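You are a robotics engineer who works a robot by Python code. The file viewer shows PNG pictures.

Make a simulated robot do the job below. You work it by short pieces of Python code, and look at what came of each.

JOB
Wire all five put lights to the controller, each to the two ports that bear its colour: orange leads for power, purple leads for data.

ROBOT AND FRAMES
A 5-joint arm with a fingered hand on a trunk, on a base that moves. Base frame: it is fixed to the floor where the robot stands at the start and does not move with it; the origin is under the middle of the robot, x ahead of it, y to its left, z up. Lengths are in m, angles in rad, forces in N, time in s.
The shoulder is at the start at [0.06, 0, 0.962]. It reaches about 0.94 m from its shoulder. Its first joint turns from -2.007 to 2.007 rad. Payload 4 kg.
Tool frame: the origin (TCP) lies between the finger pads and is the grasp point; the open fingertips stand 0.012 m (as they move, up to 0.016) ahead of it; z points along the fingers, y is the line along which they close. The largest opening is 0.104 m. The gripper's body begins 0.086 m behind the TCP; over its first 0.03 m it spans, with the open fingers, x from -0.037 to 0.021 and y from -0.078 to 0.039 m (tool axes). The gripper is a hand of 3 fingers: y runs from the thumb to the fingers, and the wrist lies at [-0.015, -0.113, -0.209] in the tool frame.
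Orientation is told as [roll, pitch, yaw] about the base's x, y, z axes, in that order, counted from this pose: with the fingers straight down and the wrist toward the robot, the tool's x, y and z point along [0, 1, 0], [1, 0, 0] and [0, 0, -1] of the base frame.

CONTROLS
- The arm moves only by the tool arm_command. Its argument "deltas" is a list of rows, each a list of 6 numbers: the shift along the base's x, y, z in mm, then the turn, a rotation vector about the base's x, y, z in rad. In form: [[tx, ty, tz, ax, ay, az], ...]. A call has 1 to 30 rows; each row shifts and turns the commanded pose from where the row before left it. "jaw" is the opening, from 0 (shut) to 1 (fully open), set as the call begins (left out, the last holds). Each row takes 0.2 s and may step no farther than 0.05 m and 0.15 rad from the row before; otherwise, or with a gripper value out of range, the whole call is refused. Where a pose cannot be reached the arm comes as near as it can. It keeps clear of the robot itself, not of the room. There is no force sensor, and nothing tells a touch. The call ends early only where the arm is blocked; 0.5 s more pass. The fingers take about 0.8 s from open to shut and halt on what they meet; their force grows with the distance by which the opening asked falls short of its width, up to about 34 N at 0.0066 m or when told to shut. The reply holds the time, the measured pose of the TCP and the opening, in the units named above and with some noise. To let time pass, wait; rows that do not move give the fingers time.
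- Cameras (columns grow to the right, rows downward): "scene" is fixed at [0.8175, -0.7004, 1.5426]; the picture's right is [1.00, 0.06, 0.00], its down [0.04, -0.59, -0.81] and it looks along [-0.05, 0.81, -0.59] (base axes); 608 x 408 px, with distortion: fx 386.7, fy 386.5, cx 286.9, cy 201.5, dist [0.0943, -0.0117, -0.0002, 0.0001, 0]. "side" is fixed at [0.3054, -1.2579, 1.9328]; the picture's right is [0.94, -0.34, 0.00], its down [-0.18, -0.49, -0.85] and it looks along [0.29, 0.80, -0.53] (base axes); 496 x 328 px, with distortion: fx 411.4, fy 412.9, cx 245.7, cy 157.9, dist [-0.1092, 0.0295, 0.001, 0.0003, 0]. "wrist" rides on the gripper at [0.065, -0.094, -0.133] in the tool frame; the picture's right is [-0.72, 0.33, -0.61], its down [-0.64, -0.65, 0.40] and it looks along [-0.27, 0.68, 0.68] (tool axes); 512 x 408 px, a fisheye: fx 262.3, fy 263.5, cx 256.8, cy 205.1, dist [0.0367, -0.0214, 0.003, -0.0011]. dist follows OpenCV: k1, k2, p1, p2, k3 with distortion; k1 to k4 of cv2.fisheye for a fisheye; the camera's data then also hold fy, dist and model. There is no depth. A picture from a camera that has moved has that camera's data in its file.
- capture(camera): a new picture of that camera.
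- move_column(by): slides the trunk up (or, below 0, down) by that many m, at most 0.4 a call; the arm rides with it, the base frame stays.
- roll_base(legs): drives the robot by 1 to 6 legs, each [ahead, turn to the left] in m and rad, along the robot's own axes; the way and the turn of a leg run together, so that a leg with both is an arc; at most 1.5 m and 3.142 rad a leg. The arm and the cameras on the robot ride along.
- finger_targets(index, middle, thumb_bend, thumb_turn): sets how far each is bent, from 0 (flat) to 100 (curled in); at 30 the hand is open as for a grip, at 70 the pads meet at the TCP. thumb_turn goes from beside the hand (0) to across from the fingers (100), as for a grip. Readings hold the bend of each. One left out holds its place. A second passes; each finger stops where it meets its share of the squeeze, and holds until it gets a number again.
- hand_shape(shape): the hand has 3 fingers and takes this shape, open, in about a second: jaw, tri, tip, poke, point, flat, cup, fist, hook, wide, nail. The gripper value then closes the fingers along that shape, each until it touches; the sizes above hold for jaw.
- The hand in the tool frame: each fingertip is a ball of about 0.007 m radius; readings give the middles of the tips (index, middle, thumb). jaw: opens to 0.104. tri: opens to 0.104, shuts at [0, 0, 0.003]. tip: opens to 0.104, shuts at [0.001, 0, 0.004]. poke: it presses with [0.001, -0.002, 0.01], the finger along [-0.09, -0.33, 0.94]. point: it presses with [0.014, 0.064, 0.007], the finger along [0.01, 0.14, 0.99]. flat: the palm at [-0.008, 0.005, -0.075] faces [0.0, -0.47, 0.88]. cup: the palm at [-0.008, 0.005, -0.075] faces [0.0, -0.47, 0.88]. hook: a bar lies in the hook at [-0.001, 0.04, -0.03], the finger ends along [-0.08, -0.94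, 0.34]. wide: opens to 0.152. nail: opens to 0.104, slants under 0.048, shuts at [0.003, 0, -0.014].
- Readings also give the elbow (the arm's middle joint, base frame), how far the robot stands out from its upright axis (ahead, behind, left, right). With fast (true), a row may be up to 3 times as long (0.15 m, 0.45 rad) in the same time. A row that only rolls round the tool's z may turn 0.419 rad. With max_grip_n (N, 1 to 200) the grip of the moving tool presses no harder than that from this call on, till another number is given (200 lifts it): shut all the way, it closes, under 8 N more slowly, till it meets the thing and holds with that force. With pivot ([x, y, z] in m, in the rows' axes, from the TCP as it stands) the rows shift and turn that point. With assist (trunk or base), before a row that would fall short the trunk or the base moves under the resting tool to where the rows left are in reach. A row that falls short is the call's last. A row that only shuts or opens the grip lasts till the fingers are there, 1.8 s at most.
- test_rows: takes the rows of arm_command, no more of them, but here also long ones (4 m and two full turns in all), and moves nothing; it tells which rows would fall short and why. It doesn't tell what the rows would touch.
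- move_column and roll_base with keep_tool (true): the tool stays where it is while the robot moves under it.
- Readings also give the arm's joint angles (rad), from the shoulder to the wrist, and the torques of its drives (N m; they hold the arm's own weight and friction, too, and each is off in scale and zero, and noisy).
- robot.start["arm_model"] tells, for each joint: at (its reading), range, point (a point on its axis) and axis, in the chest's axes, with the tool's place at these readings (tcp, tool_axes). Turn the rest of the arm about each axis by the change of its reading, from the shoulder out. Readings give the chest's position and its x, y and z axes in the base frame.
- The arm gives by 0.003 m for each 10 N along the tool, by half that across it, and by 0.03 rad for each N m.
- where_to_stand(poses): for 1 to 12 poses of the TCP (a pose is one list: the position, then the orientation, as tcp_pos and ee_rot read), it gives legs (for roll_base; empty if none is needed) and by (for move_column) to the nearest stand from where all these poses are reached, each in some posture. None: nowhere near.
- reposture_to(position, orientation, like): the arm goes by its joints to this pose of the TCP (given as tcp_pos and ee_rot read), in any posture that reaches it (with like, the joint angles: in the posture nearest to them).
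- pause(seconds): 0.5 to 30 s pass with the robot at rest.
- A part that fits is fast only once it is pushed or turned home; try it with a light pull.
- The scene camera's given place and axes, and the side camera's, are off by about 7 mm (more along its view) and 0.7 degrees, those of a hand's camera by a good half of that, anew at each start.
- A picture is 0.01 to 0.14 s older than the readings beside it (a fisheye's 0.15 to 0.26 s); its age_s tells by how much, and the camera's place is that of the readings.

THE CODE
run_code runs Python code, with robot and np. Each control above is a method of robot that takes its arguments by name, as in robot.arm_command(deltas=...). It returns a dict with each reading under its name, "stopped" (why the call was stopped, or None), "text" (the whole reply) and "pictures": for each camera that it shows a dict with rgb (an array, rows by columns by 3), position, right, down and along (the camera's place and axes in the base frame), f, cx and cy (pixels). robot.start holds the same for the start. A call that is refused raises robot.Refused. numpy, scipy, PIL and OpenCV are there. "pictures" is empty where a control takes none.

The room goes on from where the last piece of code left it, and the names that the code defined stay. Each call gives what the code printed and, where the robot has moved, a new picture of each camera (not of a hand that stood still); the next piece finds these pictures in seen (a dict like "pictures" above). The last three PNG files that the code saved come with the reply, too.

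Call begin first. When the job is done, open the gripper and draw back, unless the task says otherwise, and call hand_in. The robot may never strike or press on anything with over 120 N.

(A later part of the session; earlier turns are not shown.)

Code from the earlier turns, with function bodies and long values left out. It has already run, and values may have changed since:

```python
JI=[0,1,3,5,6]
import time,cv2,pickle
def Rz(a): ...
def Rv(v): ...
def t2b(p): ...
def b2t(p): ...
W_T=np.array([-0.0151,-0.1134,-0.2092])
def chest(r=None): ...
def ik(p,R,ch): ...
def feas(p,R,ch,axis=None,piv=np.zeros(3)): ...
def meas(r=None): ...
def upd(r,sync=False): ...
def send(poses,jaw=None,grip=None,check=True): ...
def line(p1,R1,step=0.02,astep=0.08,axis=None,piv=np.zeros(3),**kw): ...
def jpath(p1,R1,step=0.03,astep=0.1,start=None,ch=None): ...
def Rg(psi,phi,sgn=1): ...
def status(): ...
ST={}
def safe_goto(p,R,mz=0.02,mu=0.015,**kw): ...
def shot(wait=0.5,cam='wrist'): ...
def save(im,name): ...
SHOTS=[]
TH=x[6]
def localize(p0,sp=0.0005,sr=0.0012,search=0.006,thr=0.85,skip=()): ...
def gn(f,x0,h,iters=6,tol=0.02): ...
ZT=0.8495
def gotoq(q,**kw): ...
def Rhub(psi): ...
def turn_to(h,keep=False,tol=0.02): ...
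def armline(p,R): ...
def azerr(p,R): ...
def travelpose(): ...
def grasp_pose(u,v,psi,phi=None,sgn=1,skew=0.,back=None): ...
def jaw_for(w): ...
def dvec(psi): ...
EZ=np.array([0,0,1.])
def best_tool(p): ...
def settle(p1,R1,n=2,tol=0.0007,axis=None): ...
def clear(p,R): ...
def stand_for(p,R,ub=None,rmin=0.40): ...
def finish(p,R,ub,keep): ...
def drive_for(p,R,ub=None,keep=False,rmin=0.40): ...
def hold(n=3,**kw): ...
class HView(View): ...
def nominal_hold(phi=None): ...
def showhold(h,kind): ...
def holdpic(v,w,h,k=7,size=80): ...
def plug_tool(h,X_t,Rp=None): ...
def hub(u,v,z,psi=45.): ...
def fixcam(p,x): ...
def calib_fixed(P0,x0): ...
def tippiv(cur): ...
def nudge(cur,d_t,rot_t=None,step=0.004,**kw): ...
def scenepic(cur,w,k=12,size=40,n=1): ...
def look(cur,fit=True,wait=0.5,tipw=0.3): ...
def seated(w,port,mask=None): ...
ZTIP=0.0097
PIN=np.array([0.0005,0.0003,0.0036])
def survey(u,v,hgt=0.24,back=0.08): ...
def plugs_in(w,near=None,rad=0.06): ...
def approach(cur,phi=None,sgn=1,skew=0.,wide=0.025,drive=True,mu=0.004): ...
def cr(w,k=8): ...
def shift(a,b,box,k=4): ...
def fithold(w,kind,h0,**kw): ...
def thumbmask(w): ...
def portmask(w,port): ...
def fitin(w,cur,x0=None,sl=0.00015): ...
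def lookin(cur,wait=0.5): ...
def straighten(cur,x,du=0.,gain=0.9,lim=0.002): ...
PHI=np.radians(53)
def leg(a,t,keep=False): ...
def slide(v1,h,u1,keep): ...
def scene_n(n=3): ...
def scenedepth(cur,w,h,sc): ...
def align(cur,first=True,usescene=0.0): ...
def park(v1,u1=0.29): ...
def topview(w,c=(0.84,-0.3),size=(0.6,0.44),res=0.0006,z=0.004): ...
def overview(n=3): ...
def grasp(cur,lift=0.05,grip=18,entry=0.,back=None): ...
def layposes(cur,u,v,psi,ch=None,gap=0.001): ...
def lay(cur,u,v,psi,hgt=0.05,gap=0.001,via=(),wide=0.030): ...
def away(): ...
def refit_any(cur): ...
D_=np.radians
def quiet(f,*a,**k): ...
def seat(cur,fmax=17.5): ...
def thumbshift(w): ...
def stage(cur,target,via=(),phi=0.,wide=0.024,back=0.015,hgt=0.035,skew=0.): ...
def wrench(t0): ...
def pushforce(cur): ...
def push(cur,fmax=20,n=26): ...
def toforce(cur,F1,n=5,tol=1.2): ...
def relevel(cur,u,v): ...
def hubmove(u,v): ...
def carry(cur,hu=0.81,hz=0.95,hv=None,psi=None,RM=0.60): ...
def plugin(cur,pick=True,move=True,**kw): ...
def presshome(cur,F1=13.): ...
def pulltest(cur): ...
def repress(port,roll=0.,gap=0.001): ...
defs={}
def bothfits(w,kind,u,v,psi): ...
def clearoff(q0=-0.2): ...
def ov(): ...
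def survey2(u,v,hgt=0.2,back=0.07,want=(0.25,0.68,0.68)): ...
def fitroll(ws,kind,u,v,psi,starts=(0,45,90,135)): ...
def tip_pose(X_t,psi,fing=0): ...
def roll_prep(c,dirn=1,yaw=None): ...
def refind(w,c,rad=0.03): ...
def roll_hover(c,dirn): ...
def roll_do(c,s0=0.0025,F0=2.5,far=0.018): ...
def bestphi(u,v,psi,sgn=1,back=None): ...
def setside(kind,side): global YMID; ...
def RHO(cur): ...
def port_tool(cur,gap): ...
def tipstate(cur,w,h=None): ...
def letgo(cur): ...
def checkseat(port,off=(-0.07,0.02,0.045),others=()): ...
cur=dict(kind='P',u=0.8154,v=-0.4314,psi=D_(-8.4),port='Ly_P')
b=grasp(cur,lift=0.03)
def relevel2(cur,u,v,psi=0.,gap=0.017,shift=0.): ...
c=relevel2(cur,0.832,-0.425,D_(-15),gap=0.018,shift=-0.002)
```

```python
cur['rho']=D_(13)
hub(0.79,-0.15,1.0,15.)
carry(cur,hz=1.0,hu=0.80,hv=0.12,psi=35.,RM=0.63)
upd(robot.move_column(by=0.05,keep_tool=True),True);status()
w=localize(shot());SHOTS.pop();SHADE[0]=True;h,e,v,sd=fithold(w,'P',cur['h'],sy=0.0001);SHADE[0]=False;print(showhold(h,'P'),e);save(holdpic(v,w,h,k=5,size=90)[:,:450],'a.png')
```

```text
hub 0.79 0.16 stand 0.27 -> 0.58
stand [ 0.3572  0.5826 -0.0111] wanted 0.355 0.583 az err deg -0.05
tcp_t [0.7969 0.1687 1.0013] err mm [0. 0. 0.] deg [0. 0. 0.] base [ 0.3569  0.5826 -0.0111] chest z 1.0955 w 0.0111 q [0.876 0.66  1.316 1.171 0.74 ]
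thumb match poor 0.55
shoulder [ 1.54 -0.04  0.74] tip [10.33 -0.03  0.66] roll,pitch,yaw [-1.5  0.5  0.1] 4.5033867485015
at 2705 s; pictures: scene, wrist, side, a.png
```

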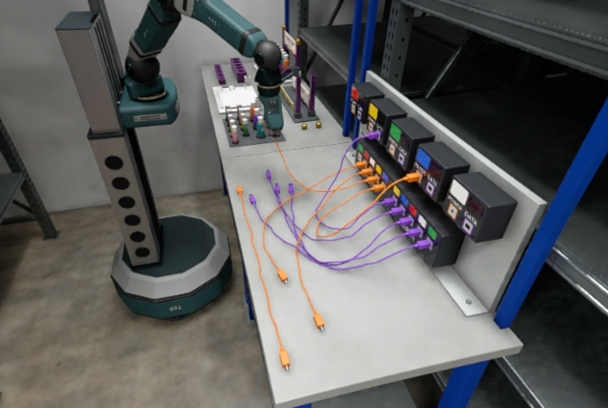

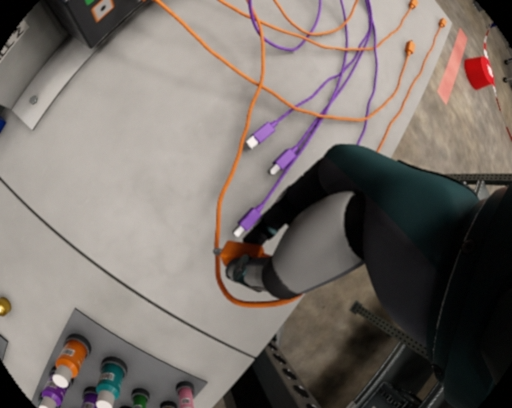

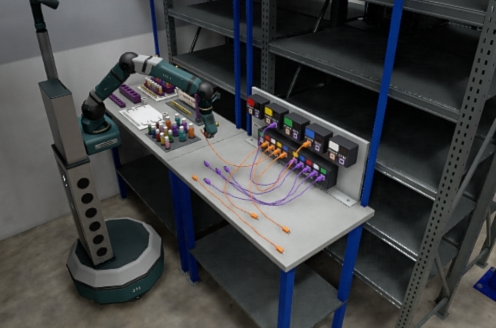

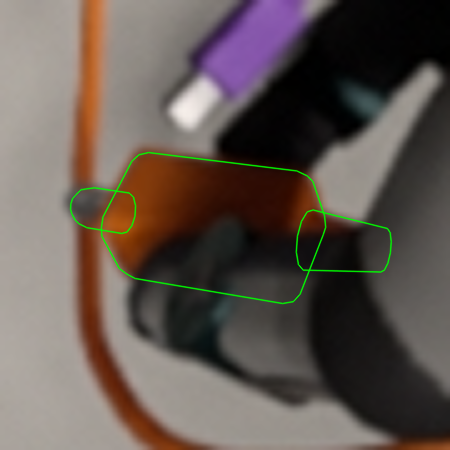

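```python
open('lib48.py','w').write('''
def relevel2(cur,u,v,psi=0.,gap=0.017,shift=0.):
    R=Rg(psi,PHI);p=t2b([u,v,ZT+ZTIP+0.0003])-R@PIN;p,R=feas(p,R,chest(),axis=EZ,piv=PIN);hd=np.arctan2(*b2t(R[:,0])[1::-1]);print('heading %.1f'%np.degrees(hd))
    safe_goto(p+0.03*EZ,R,step=0.012,astep=0.05,mu=0.008,mz=0.012);line(p+0.008*EZ,R,step=0.004)
    w=localize(shot());SHOTS.pop();e=(w['tool2'][0]-ST['cmd'][0])*[0,0,1];line(p-e+0.001*EZ,R,step=0.002)
    pc,Rc=ST['cmd'];line(pc-(meas()[0]-p)*[0,0,0.8],Rc,step=0.002);hold(3,jaw=jaw_for(gap))
    if shift: pc,Rc=ST['cmd'];line(pc+shift*dvec(hd),Rc,step=0.002)
    hold(3,jaw=0.0,grip=18)
    pc,Rc=ST['cmd'];line(pc+0.045*EZ,Rc,step=0.008);cur['phi']=PHI
    w=localize(shot());SHOTS.pop();h,e,v,sd=fithold(w,cur['kind'],nominal_hold(),sy=0.0001,sp=0.003,sa=0.2);cur['h']=h;print('hold',showhold(h,cur['kind']),'fit %.1f'%e,ST['r']['fingertips'])
    return holdpic(v,w,h,k=5,size=90)[:,:450]
def prelook(cur,gap=0.07):
    p,R=port_tool(cur,gap);safe_goto(*feas(p+0.015*EZ,R,chest()),step=0.018,astep=0.06,mu=0.008)
    w=localize(shot());SHOTS.pop()
    for i in range(2): h,e,v,sd=fithold(w,cur['kind'],cur['h'],sy=0.0001,tipw=0.3);cur['h']=h
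    print('hold',showhold(h,cur['kind']),'fit %.1f'%e)
    if cur['kind']=='P':
        rs=np.radians(np.arange(-8,20,0.5));E=[]
        for r in rs: cur['rho']=r;E.append(abs(azerr(*port_tool(cur,-0.004))))
        cur['rho']=rs[int(np.argmin(E))]
    p,R=port_tool(cur,-0.009);print('rho %.1f az err %.1f'%(np.degrees(cur.get('rho',0)),np.degrees(azerr(p,R))),'D %.3f'%ik(*feas(p,R,chest()),chest())[1])
    return holdpic(v,w,h,k=5,size=90)[:,:450]
''');exec(open('lib48.py').read())
a=prelook(cur);save(a,'a.png')
```

```text
hold shoulder [0.62 2.12 5.48] tip [9.14 3.42 7.27] roll,pitch,yaw [-10.2 -11.7   8.7] fit 5.9
rho 11.0 az err 0.5 D 0.701
at 2709 s; pictures: scene, wrist, side, a.png
```

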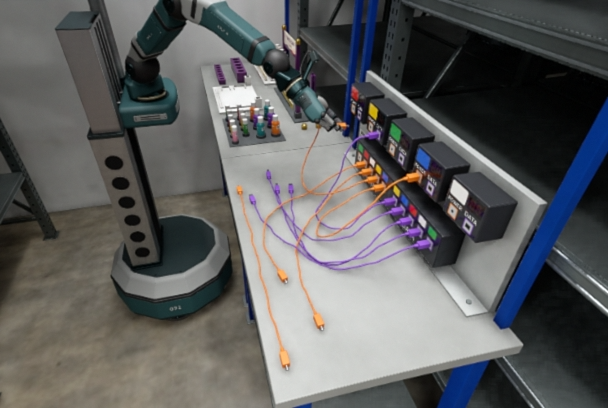

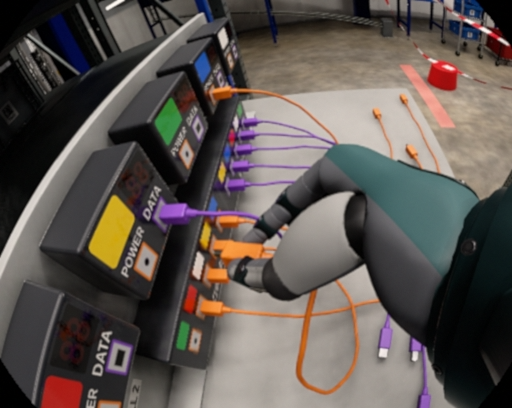

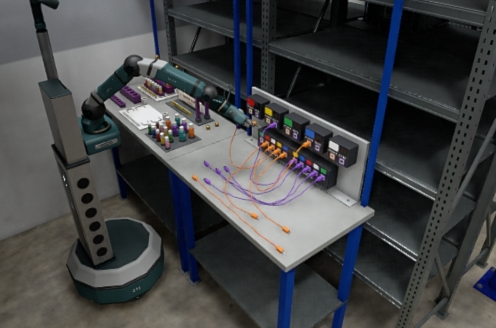

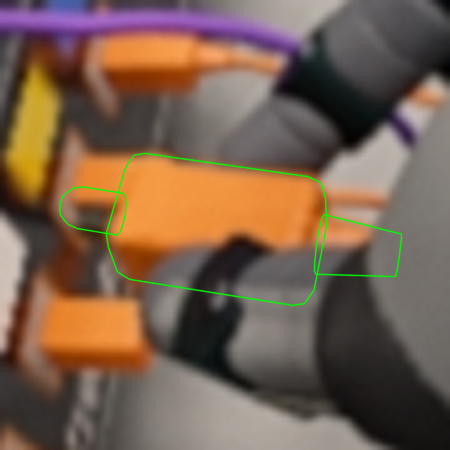

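```python
n=nominal_hold();cur['h']=(n[0]+n[1]@[0.001,0.001,0.001],n[1]@Rv([0,0,D_(4)]));cur['rho']=D_(8)
p,R=port_tool(cur,0.02);line(*feas(p,R,chest()),step=0.012)
w=localize(shot());SHOTS.pop()
for i in range(2): h,e,v,sd=fithold(w,'P',cur['h'],sy=0.0001,tipw=0.3);cur['h']=h;print(showhold(h,'P'),e)
save(holdpic(v,w,h,k=5,size=90),'a.png')
```

```text
shoulder [0.95 1.19 2.4 ] tip [9.72 1.88 2.81] roll,pitch,yaw [-2.6 -2.7  4.5] 4.861449166390462
shoulder [0.89 1.32 2.59] tip [9.64 2.07 3.1 ] roll,pitch,yaw [-3.  -3.3  5. ] 4.859731994560465
at 2711 s; pictures: scene, wrist, side, a.png
```

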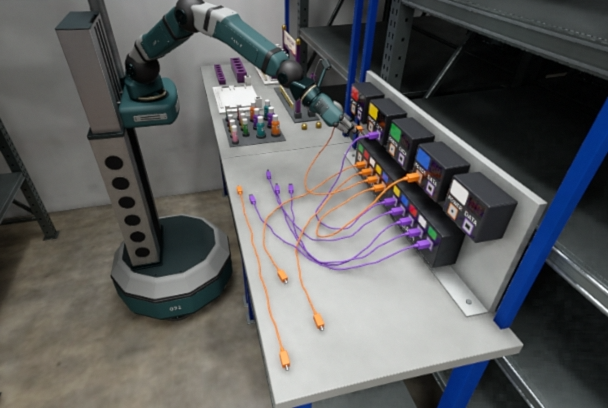

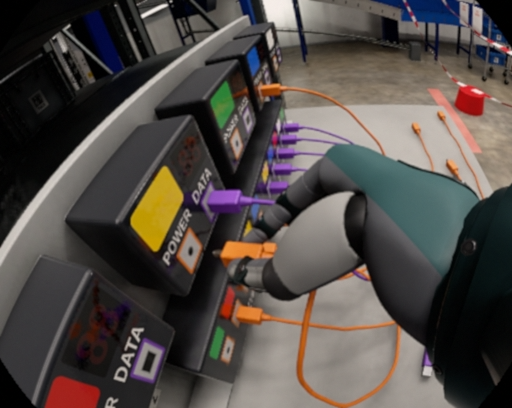

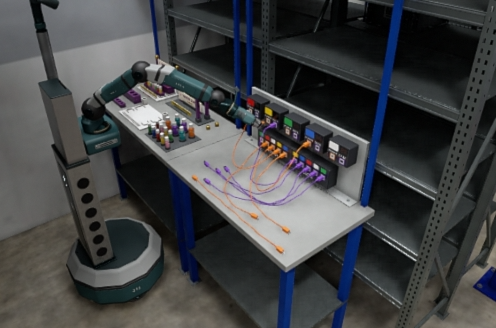

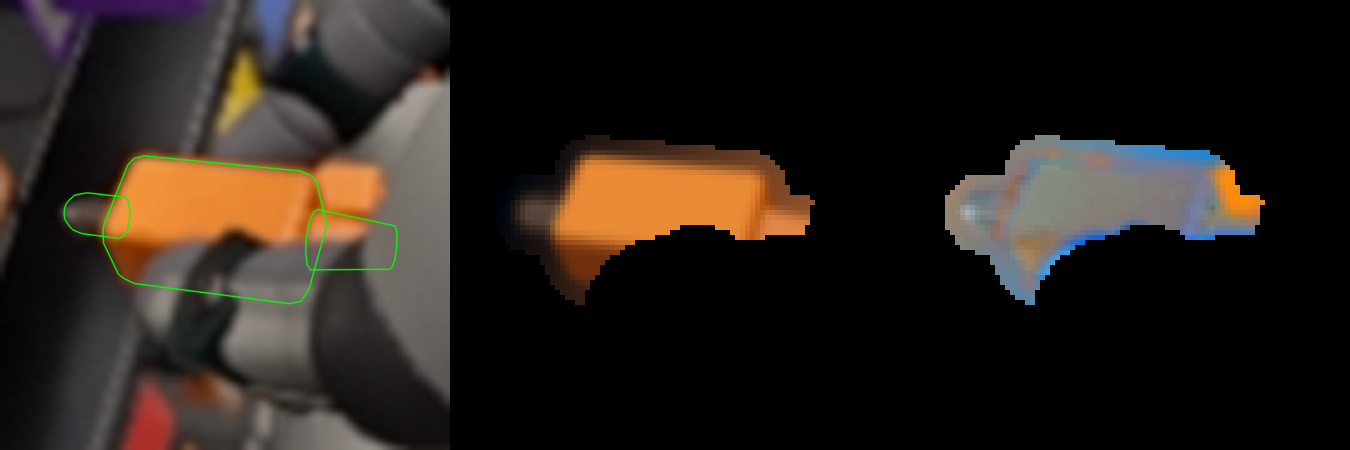

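```python
def pickrho(cur):
    rs=np.radians(np.arange(-8,20,0.5));E=[]
    for r in rs: cur['rho']=r;E.append(abs(azerr(*port_tool(cur,-0.004))))
    cur['rho']=rs[int(np.argmin(E))];p,R=port_tool(cur,-0.009);print('rho %.1f az err %.1f'%(np.degrees(cur.get('rho',0)),np.degrees(azerr(p,R))),'D %.3f'%ik(*feas(p,R,chest()),chest())[1])
pickrho(cur)
pc,Rc=ST['cmd'];line(pc+t2b([-0.055,0.02,0.02]),Rc,step=0.015)
a=align(cur);save(a,'a.png');print(cur['s'],cur['tip'])
```

```text
rho 6.5 az err 0.5 D 0.654
tip [-21.18  -0.29  -1.59] ang [ 0.1  1.3 -1.3] | by hand [-21.07   0.05  -1.29] | fit 4.7 n5 lag [ 1.   0.4 -1. ] tq [-0.4, -22.88, -8.75, -0.94, 0.02] w 0.012
tip [-12.3   -1.34   1.54] ang [ 2.  -1.  -3.1] | by hand [-12.55  -0.48   0.5 ] | fit 4.8 n5 lag [ 0.4 -0.  -0.6] tq [-0.36, -22.8, -8.95, -0.94, 0.02] w 0.012
hold shoulder [1.07 0.71 3.4 ] tip [9.84 0.99 4.02] roll,pitch,yaw [ 1.3 -4.   1.8] thumb -3.03
scene depth shift 0.25 mm n 43 rms 4.5 [93.  2.]
tip [-2.42 -0.27 -0.83] ang [-1.2  0.3 -0.4] | by hand [-2.42 -0.27 -0.83] | fit 0.0 n3 lag [ 1.  -0.3 -1.4] tq [-0.39, -23.13, -8.84, -0.97, 0.02] w 0.0121
tip [-3.31  0.81  0.18] ang [-1.2  0.3 -0.4] | by hand [-3.31  0.81  0.18] | fit 0.0 n3 lag [ 0.4  0.6 -0.9] tq [-0.4, -22.93, -8.88, -0.95, 0.02] w 0.0121
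tip [-2.53 -0.66 -0.  ] ang [-1.2  0.3 -0.4] | by hand [-2.53 -0.66 -0.  ] | fit 0.0 n3 lag [ 1.  -0.4 -1. ] tq [-0.4, -23.14, -8.92, -0.97, 0.02] w 0.0115
tip [-3.27  0.52 -0.21] ang [-1.2  0.3 -0.3] | by hand [-3.27  0.52 -0.21] | fit 0.0 n3 lag [ 0.6  0.4 -1.2] tq [-0.42, -23.12, -8.85, -0.95, 0.04] w 0.0118
0.00025000000000000456 [-0.0033  0.0005 -0.0002]
at 2723 s; pictures: scene, wrist, side, a.png
```

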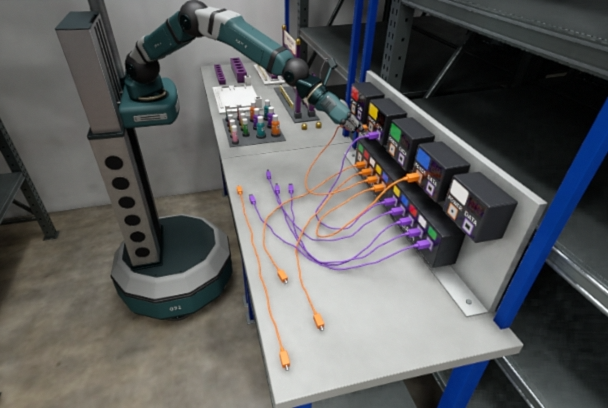

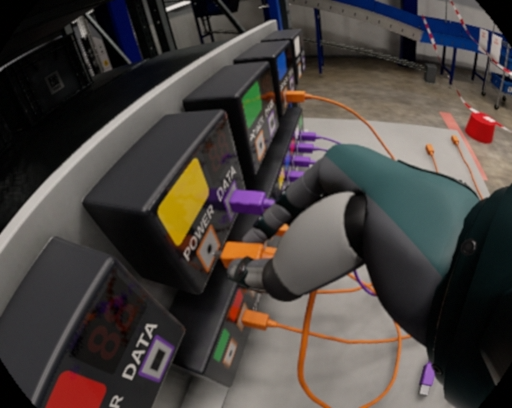

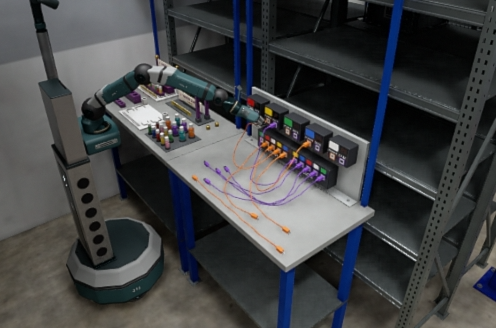

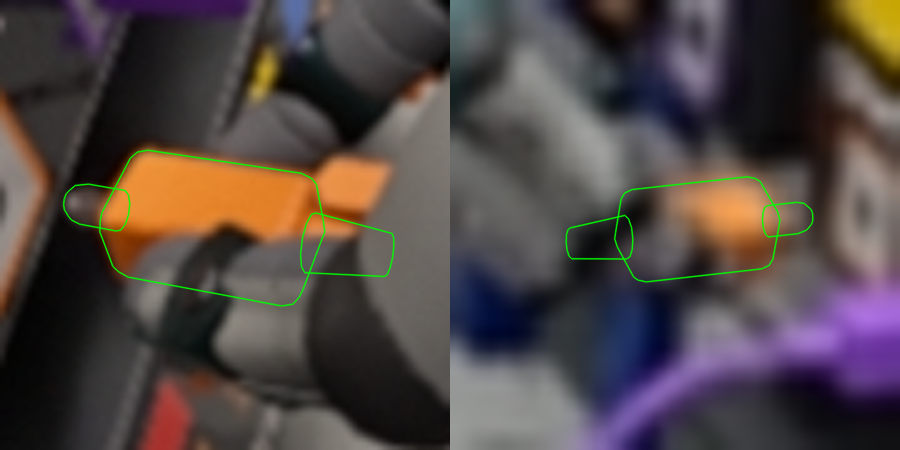

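```python
b=seat(cur)
if b is not None: save(b,'a.png')
status()
```

```text
0.22 [-6.6 2.  0.9] 0.2N | 2.06 [-6.5 2.8 4. ] 1.7N | 3.03 [-3.5 0.4 1.3] 3.2N | 3.71 [-1.9 -2.9 -3.8] 3.4N | 4.17 [-3.9 -0.8 0.6] 3.6N | 4.48 [-3.5 -1.2 -0.8] 5.2N | 4.58 [-3.4 0.3 0.7] 7.3N | 4.82 [-3.5 -0.1 0.2] 10.1N | 4.96 [-3.2 0.4 0.5] 10.6N | 8.14 [-3.  1.  2.2] 8.9N | 9.33 [-1.3 -0.3 3.2] 9.2N | 9.53 [-1.5 -1.9 2.5] 11.2N
push ends: ok True force [11.2 -0.6 -0.2] [[-0.0004, 0.0107, 0.0037], [-0.0082, -0.0017, -0.0585], [0.001, -0.0127, 0.0023]]
ymid-thumb 2.85 thumb -3.21 | hold shoul
depth 9.00 off [ 0.01 -0.  ] ang [-0.8 -2.6  0.5] F -0.5 fit ... pull -2.4 N at depth 9.0 holds True ; home at 9.5
Ly_P shoulder off mm [-0.28 -0.14  0.1 ] deg [ 8.4  0.4 -2.2] fit 4.7
tcp_t [0.9843 0.0166 1.0869] err mm [ 1.0603 -1.5082 -0.7763] deg [-0.    0.32  0.08] base [ 0.3569  0.5826 -0.0111] chest z 1.0968 w 0.026 q [0.819 0.771 1.152 0.264 1.124]
at 2753 s; pictures: scene, wrist, side, a.png
```

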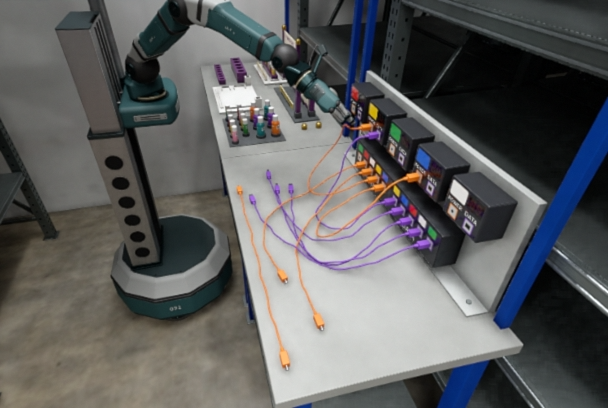

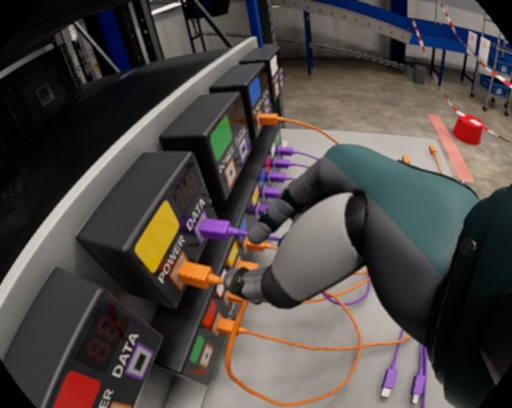

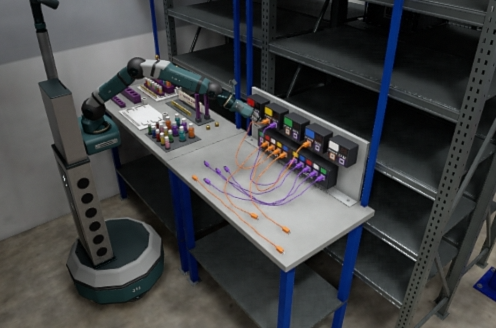

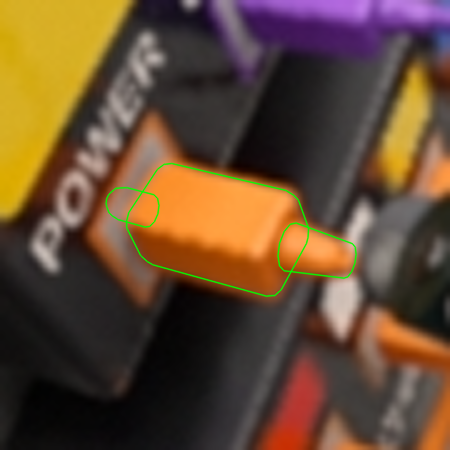

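```python
pc,Rc=ST['cmd'];line(pc+t2b([-0.05,0.02,0.04]),Rc,step=0.015)
w=localize(shot());SHOTS.pop();save(cv2.resize(w['rgb'],None,fx=2,fy=2,interpolation=cv2.INTER_CUBIC),'a.png')
gotoq([0.45,0.05,1.75,1.1,1.0]);ov()
```

```text
at 2759 s; pictures: scene, wrist, side, a.png, o.png, s.png
```

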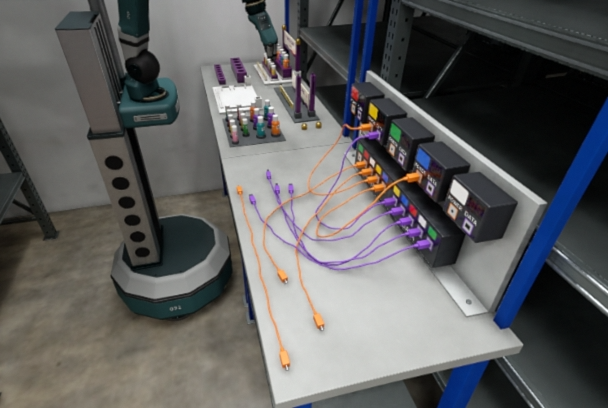

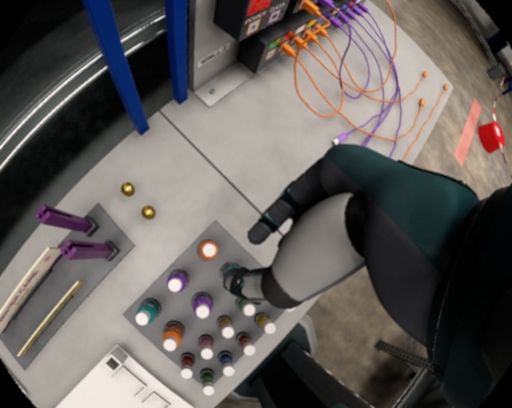

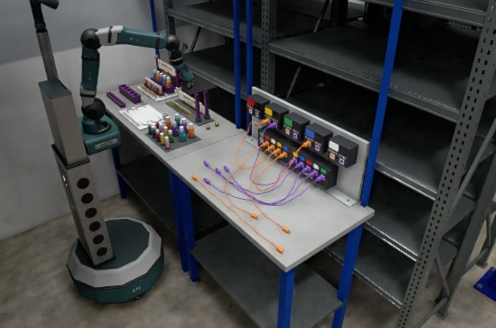

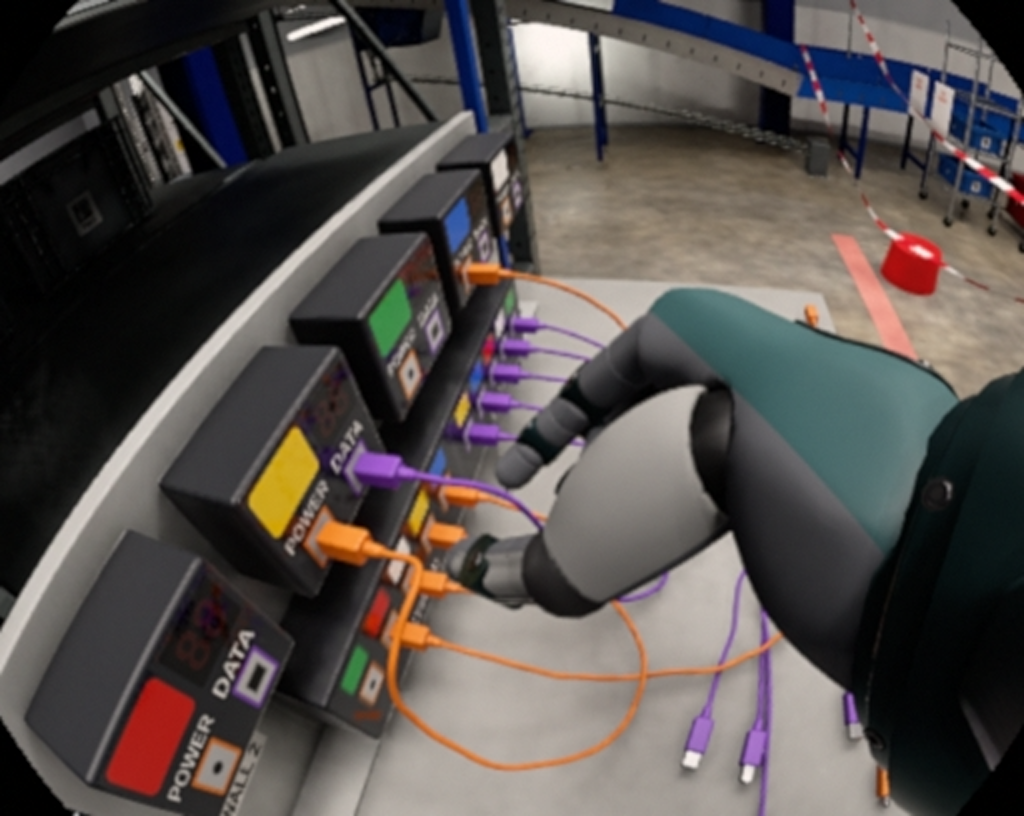

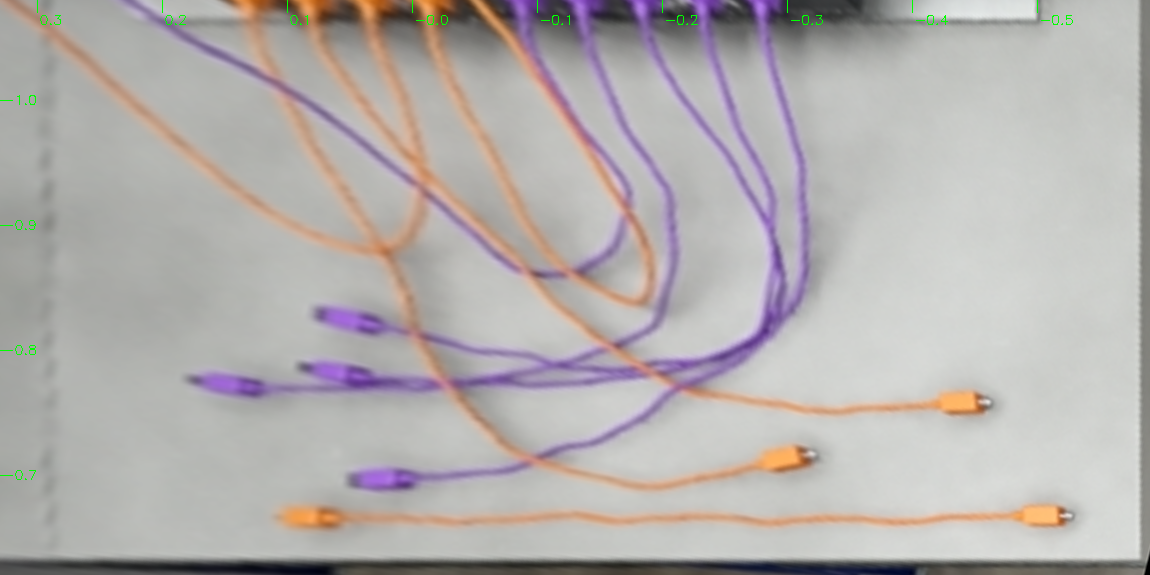

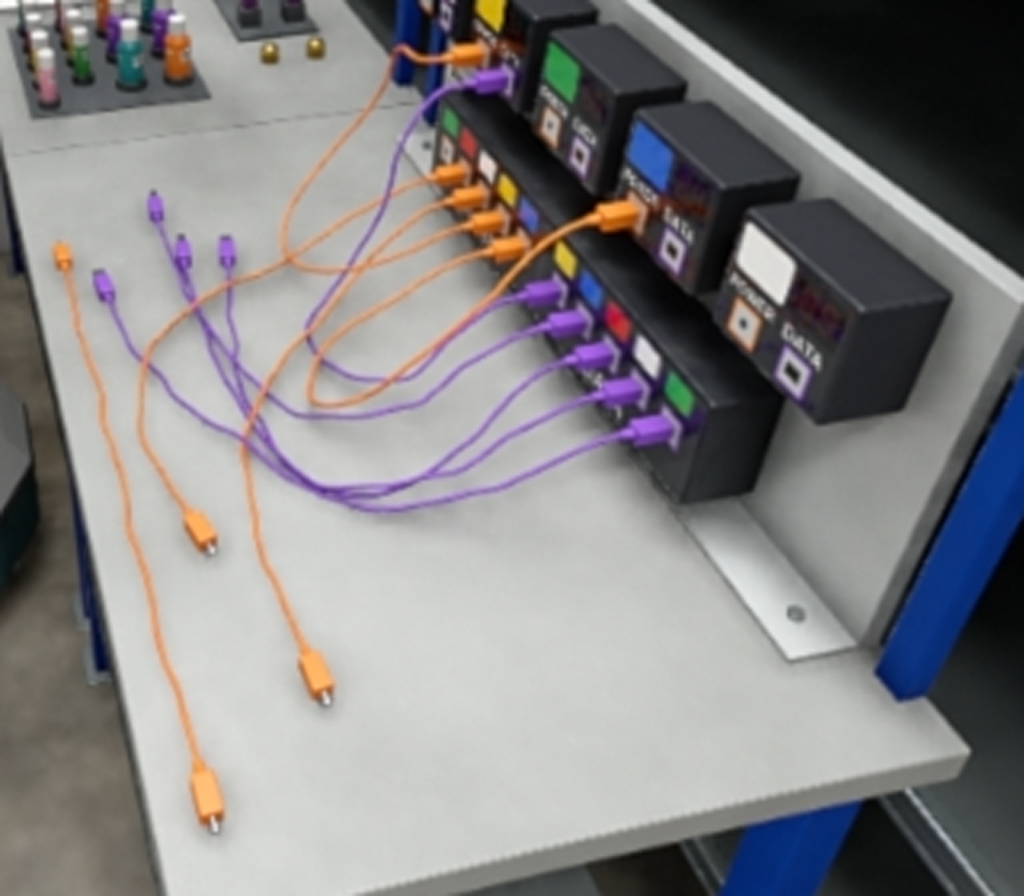

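```python
BG0=scene_n()['rgb']
cur=dict(kind='P',u=0.6658,v=0.0925,psi=D_(90.5),port='Cg_P')
a=approach(cur);b=grasp(cur,lift=0.03);save(np.hstack([a,b]),'a.png')
pc,Rc=ST['cmd'];line(pc+t2b([0.035,0.19,0.005]),Rc,step=0.012,axis=EZ,piv=PIN);status()
```

```text
stand [ 0.237  -0.3825 -0.0101] wanted 0.235 -0.383 az err deg 0.25
hover fit [0.6654 0.0946 1.5752] psi 90.3 e 3.2 moved mm [-0.4  2.1]
before closing: off mm [ 0.5 -0.2  4.8] [-0.2 -0.2  0.2] w 0.0259 tq [-0.25, -16.81, -4.23, -0.93, -0.03]
held width 0.01 [[0.0013, 0.0111, 0.0045], [-0.0077, -0.003, -0.0589], [0.0004, -0.0135, 0.0037]]
hold shoulder [-0.06  0.73 -0.71] tip [ 8.73  1.14 -1.05] roll,pitch,yaw [-1.7  2.2  2.7] fit 3.5
tcp_t [0.7011 0.2651 0.8963] err mm [0.1577 0.6555 2.0194] deg [ 0.11  0.15 -0.  ] base [ 0.237  -0.3825 -0.0101] chest z 1.0962 w 0.0099 q [-0.97   0.972  1.485 -0.407  1.166]
at 2795 s; pictures: scene, wrist, side, a.png
```

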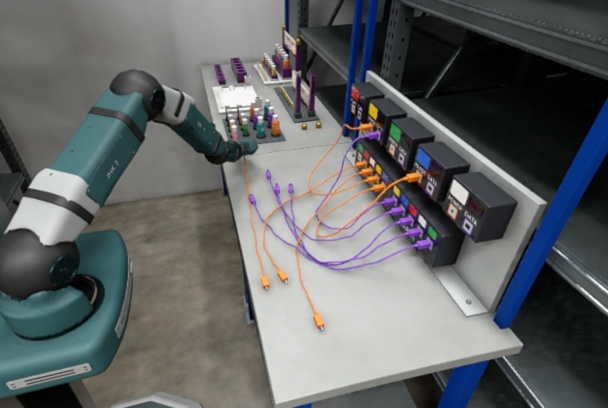

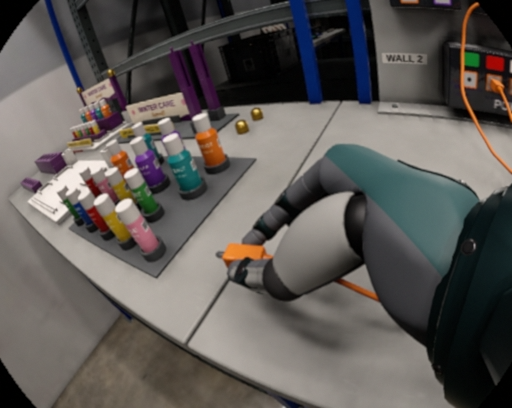

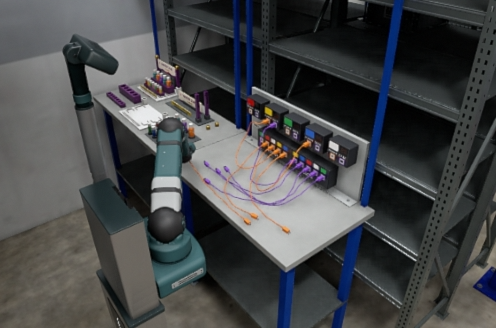

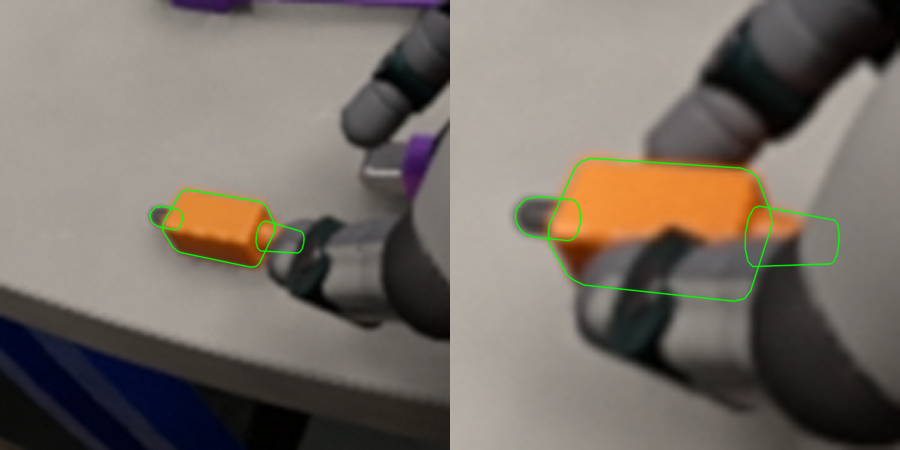

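```python
pc,Rc=ST['cmd'];line(pc+t2b([0.0,-0.03,0.07]),Rc,step=0.015,axis=EZ,piv=PIN)
carry(cur,hz=1.0,hu=0.73,hv=0.15,psi=58.,RM=0.62);status()
p,R=port_tool(cur,0.03);p,R=feas(p+t2b([0,0.11,0.012]),R,chest(),axis=EZ,piv=PIN);print(b2t(p),ik(p,R,chest()),clear(p,R))
ps=jpath(p,R,0.02,0.07)
print(np.array([np.r_[b2t(a),b2t(a+b@W_T),clear(a,b)] for a,b in ps[::3]]).round(3))
```

```text
hubs 0.73 0.09, 0.73 0.17 stand -0.38 -> 0.12 -> 0.64
stand [0.3268 0.6457 0.0199] wanted 0.326 0.644 az err deg -0.16
tcp_t [0.7246 0.1739 1.0034] err mm [0. 0. 0.] deg [0. 0. 0.] base [0.3268 0.6457 0.0199] chest z 1.095 w 0.0103 q [1.007 0.771 1.114 1.262 0.194]
[0.9954 0.1776 0.9397] (array([ 0.7254,  0.885 ,  1.4931, -0.3121,  1.2001]), np.float64(0.5602399112713907)) (np.float64(0.07890257355903507), np.float64(0.062609852148103))
[[0.736 0.174 1.001 0.729 0.144 1.237 0.128 0.172]
 [0.772 0.175 0.992 0.741 0.171 1.229 0.122 0.167]
 [0.807 0.175 0.984 0.751 0.197 1.215 0.116 0.162]
 [0.842 0.176 0.976 0.76  0.22  1.195 0.109 0.159]
 [0.878 0.176 0.967 0.769 0.24  1.169 0.103 0.152]
 [0.913 0.176 0.959 0.779 0.257 1.139 0.096 0.135]
 [0.948 0.177 0.951 0.791 0.271 1.104 0.089 0.102]
 [0.984 0.177 0.943 0.806 0.281 1.064 0.081 0.072]]
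at 2879 s; pictures: scene, wrist, side
```

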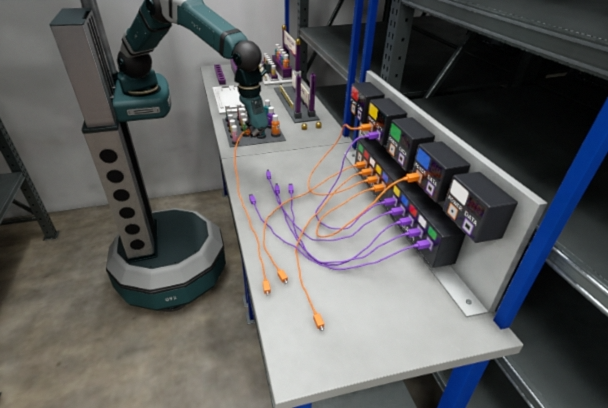

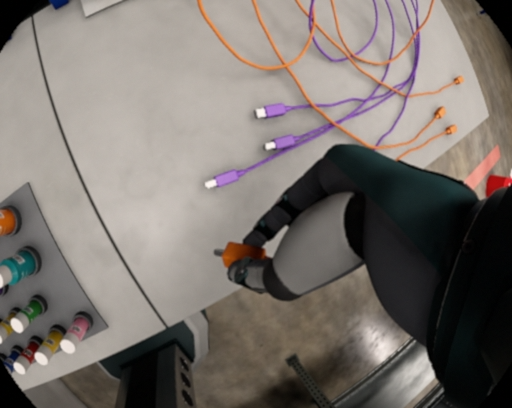

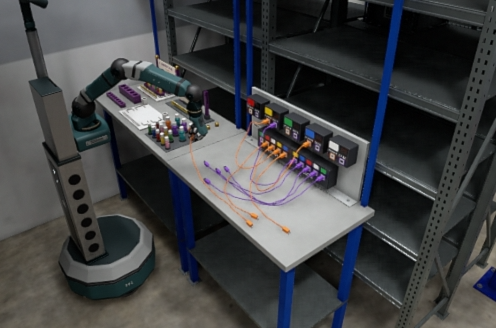

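```python
ps2=[]
n=len(ps)
for i,(a,b) in enumerate(ps):
    t=(i+1)/n;ps2.append(feas(a+0.06*np.sin(np.pi*t**1.3)*EZ,b,chest()))
print(np.array([np.r_[b2t(a),clear(a,b)] for a,b in ps2[::4]]).round(3))
send(ps2)
w=localize(shot());SHOTS.pop();h,e,v,sd=fithold(w,'P',cur['h'],sy=0.0001,tipw=0.3);print(showhold(h,'P'),e);save(holdpic(v,w,h,k=5,size=90)[:,:450],'a.png')
```

```text
[[0.736 0.174 1.004 0.131 0.173]
 [0.783 0.175 1.015 0.145 0.174]
 [0.831 0.175 1.027 0.16  0.176]
 [0.878 0.176 1.027 0.163 0.163]
 [0.925 0.177 1.008 0.145 0.117]
 [0.972 0.177 0.966 0.105 0.082]]
shoulder [0.87 0.44 2.15] tip [9.59 0.63 3.31] roll,pitch,yaw [-2.8 -7.6  1.3] 3.6122465057929807
at 2885 s; pictures: scene, wrist, side, a.png
```

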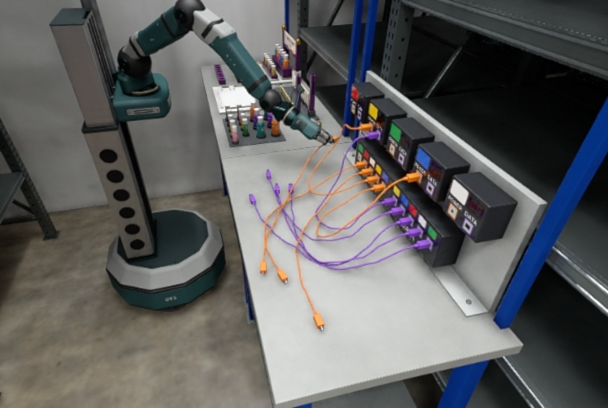

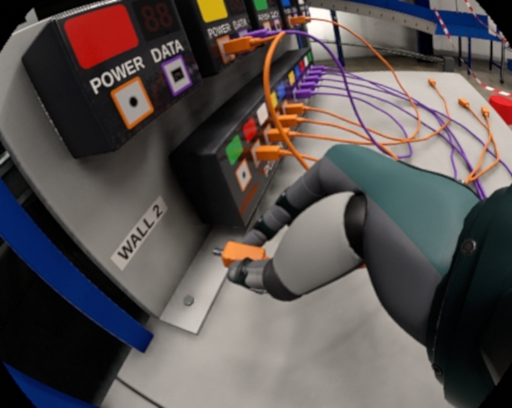

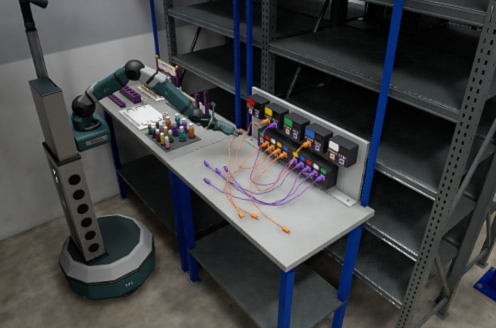

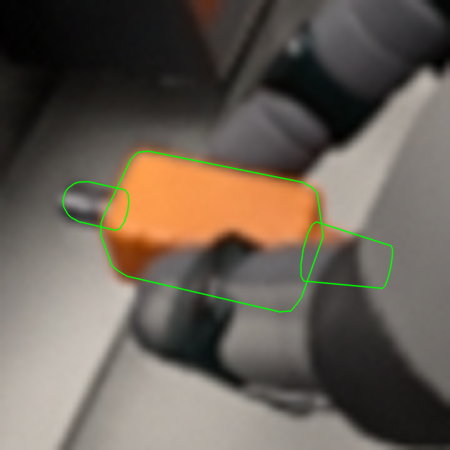

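```python
c=relevel2(cur,0.975,0.16,D_(8),gap=0.018);save(c,'a.png');status()
```

```text
heading 0.8
hold shoulder [ 4.87 -0.63  2.71] tip [13.65 -0.59  3.28] roll,pitch,yaw [ 2.3 -3.7  0.2] fit 4.2 [[0.0037, 0.0113, 0.0042], [-0.0093, -0.0032, -0.0586], [0.0052, -0.0135, 0.0021]]
tcp_t [0.9741 0.16   0.9067] err mm [ 2.2883 -0.2609  0.5677] deg [ 0.28  0.06 -0.04] base [0.3267 0.6457 0.0199] chest z 1.095 w 0.0101 q [ 0.763  0.937  1.497 -0.36   1.147]
at 2895 s; pictures: scene, wrist, side, a.png
```

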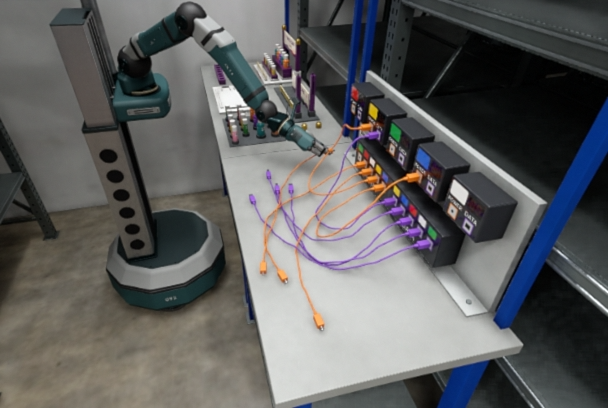

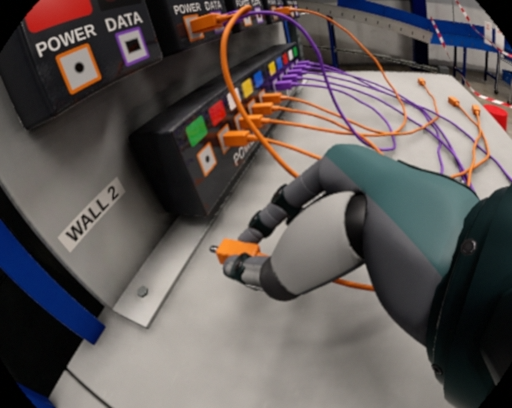

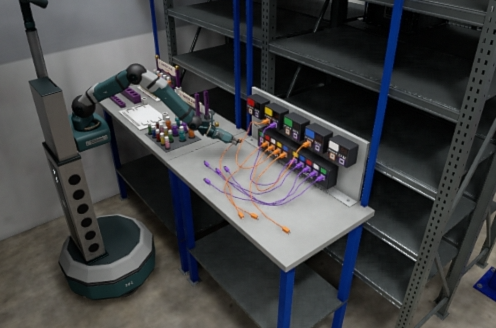

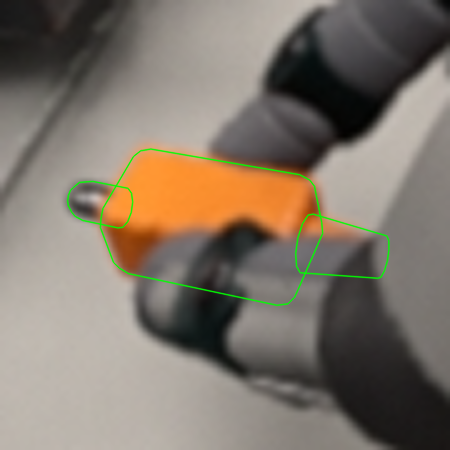

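```python
pickrho(cur);cur['bg']=BG0
p,R=port_tool(cur,0.024);line(p+t2b([0,0.09,0.004]),R,step=0.012,axis=EZ,piv=PIN)
t0=np.array(ST['r']['joint torques'])[JI]
line(p,R,step=0.008,axis=EZ,piv=PIN);upd(robot.pause(seconds=0.5));status()
w=localize(shot());SHOTS.pop();h,e,v,sd=fithold(w,'P',cur['h'],sy=0.0001,tipw=0.3);print(showhold(h,'P'),e,w['ports']);save(holdpic(v,w,h,k=5,size=90)[:,:450],'a.png')
```

```text
rho 3.0 az err 0.3 D 0.665
tcp_t [0.9989 0.0674 0.9277] err mm [ 2.0491 -1.0618  1.0576] deg [0.09 0.14 0.  ] base [0.3267 0.6457 0.0199] chest z 1.095 w 0.0087 q [ 0.824  1.117  1.016 -0.002  1.103]
shoulder [ 2.76 -1.   -0.4 ] tip [11.56 -1.02 -0.13] roll,pitch,yaw [ 2.1 -1.7 -0.2] 3.9381426228866707 ['Lr_D', 'Cg_P']
at 2900 s; pictures: scene, wrist, side, a.png
```

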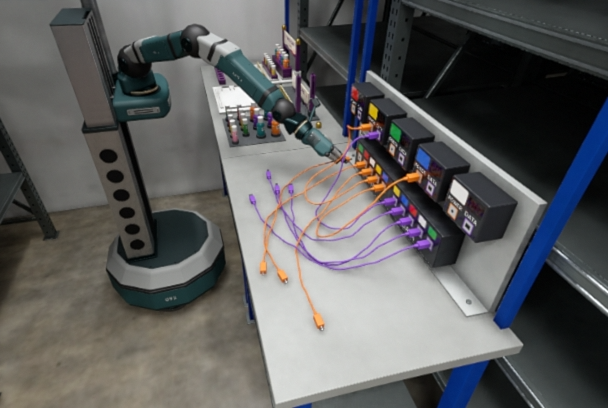

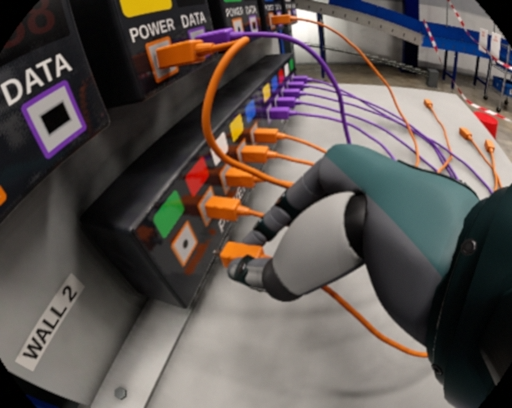

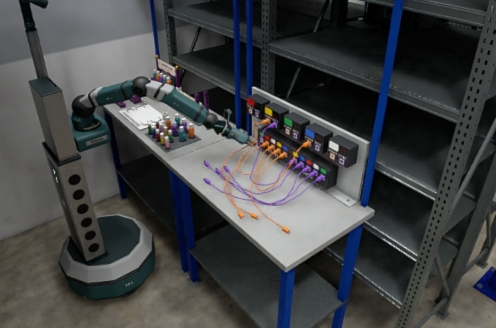

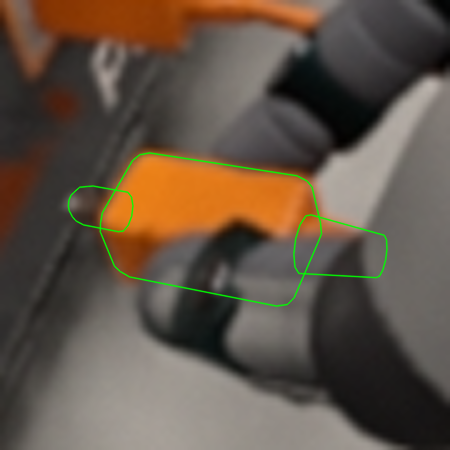

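```python
s='LOC0=np.zeros(6)\n'+defs['localize'][1].replace("d=np.zeros(6);e=None","d=LOC0.copy();e=None").replace("d/([sp]*3+[sr]*3)","(d-LOC0)/([sp]*3+[sr]*3)")+'''
def setloc(n=4):
    LOC0[:]=0;D=[]
    for i in range(n):
        w=localize(shot(0.5),sp=0.0015,sr=0.002);SHOTS.pop();D.append(w['locd'])
    LOC0[:]=np.mean(D,0);print('prior',(LOC0*1000).round(2),'sd',(np.std(D,0)*1000).round(2),w['ports'],w['locerr'])
def pickrho(cur):
    rs=np.radians(np.arange(-8,20,0.5));E=[]
    for r in rs: cur['rho']=r;E.append(abs(azerr(*port_tool(cur,-0.004))))
    cur['rho']=rs[int(np.argmin(E))];p,R=port_tool(cur,-0.009);print('rho %.1f az err %.1f'%(np.degrees(cur.get('rho',0)),np.degrees(azerr(p,R))),'D %.3f'%ik(*feas(p,R,chest()),chest())[1])
'''
open('lib49.py','w').write(s);exec(s)
cur['h']=h;setloc()
a=align(cur,first=False);save(a,'a.png');print(cur['s'],cur['tip'])
```

```text
prior [-0.63  0.55 -0.32  1.69 -0.08  0.25] sd [0.   0.   0.   0.01 0.   0.  ] ['Lr_D', 'Cg_P'] 0.014157212639919032
tip [-24.33  -0.53  -3.25] ang [-0.1  2.2 -1.7] | by hand [-24.34  -0.44  -3.15] | fit 4.0 n2 lag [2.  0.5 0.2] tq [-0.33, -24.31, -8.38, -0.97, 0.03] w 0.0087
tip [-10.79  -0.43   1.72] ang [-3.7 -0.9  0.2] | by hand [-10.74  -1.09   0.96] | fit 5.4 n2 lag [ 3.3 -0.6  1.1] tq [-0.39, -24.52, -8.39, -1.02, 0.02] w 0.0087
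hold shoulder [ 2.7  -0.61  0.11] tip [11.49 -0.47  0.54] roll,pitch,yaw [ 0.6 -2.8  0.9] thumb -1.95
scene depth shift -2.00 mm n 38 rms 4.4 [97.  3.]
tip [-4.21  1.71 -0.03] ang [-0.9  0.2 -0. ] | by hand [-4.21  1.71 -0.03] | fit 0.0 n1 lag [2.1 1.  1.1] tq [-0.32, -24.97, -8.6, -1.0, 0.01] w 0.0087
tip [-3.93  0.34 -0.24] ang [-0.9  0.3 -0. ] | by hand [-3.93  0.34 -0.24] | fit 0.0 n1 lag [1.6 0.7 0.9] tq [-0.33, -25.05, -8.48, -0.98, 0.01] w 0.0087
-0.0019999999999999974 [-0.0039  0.0003 -0.0002]
at 2907 s; pictures: scene, wrist, side, a.png
```

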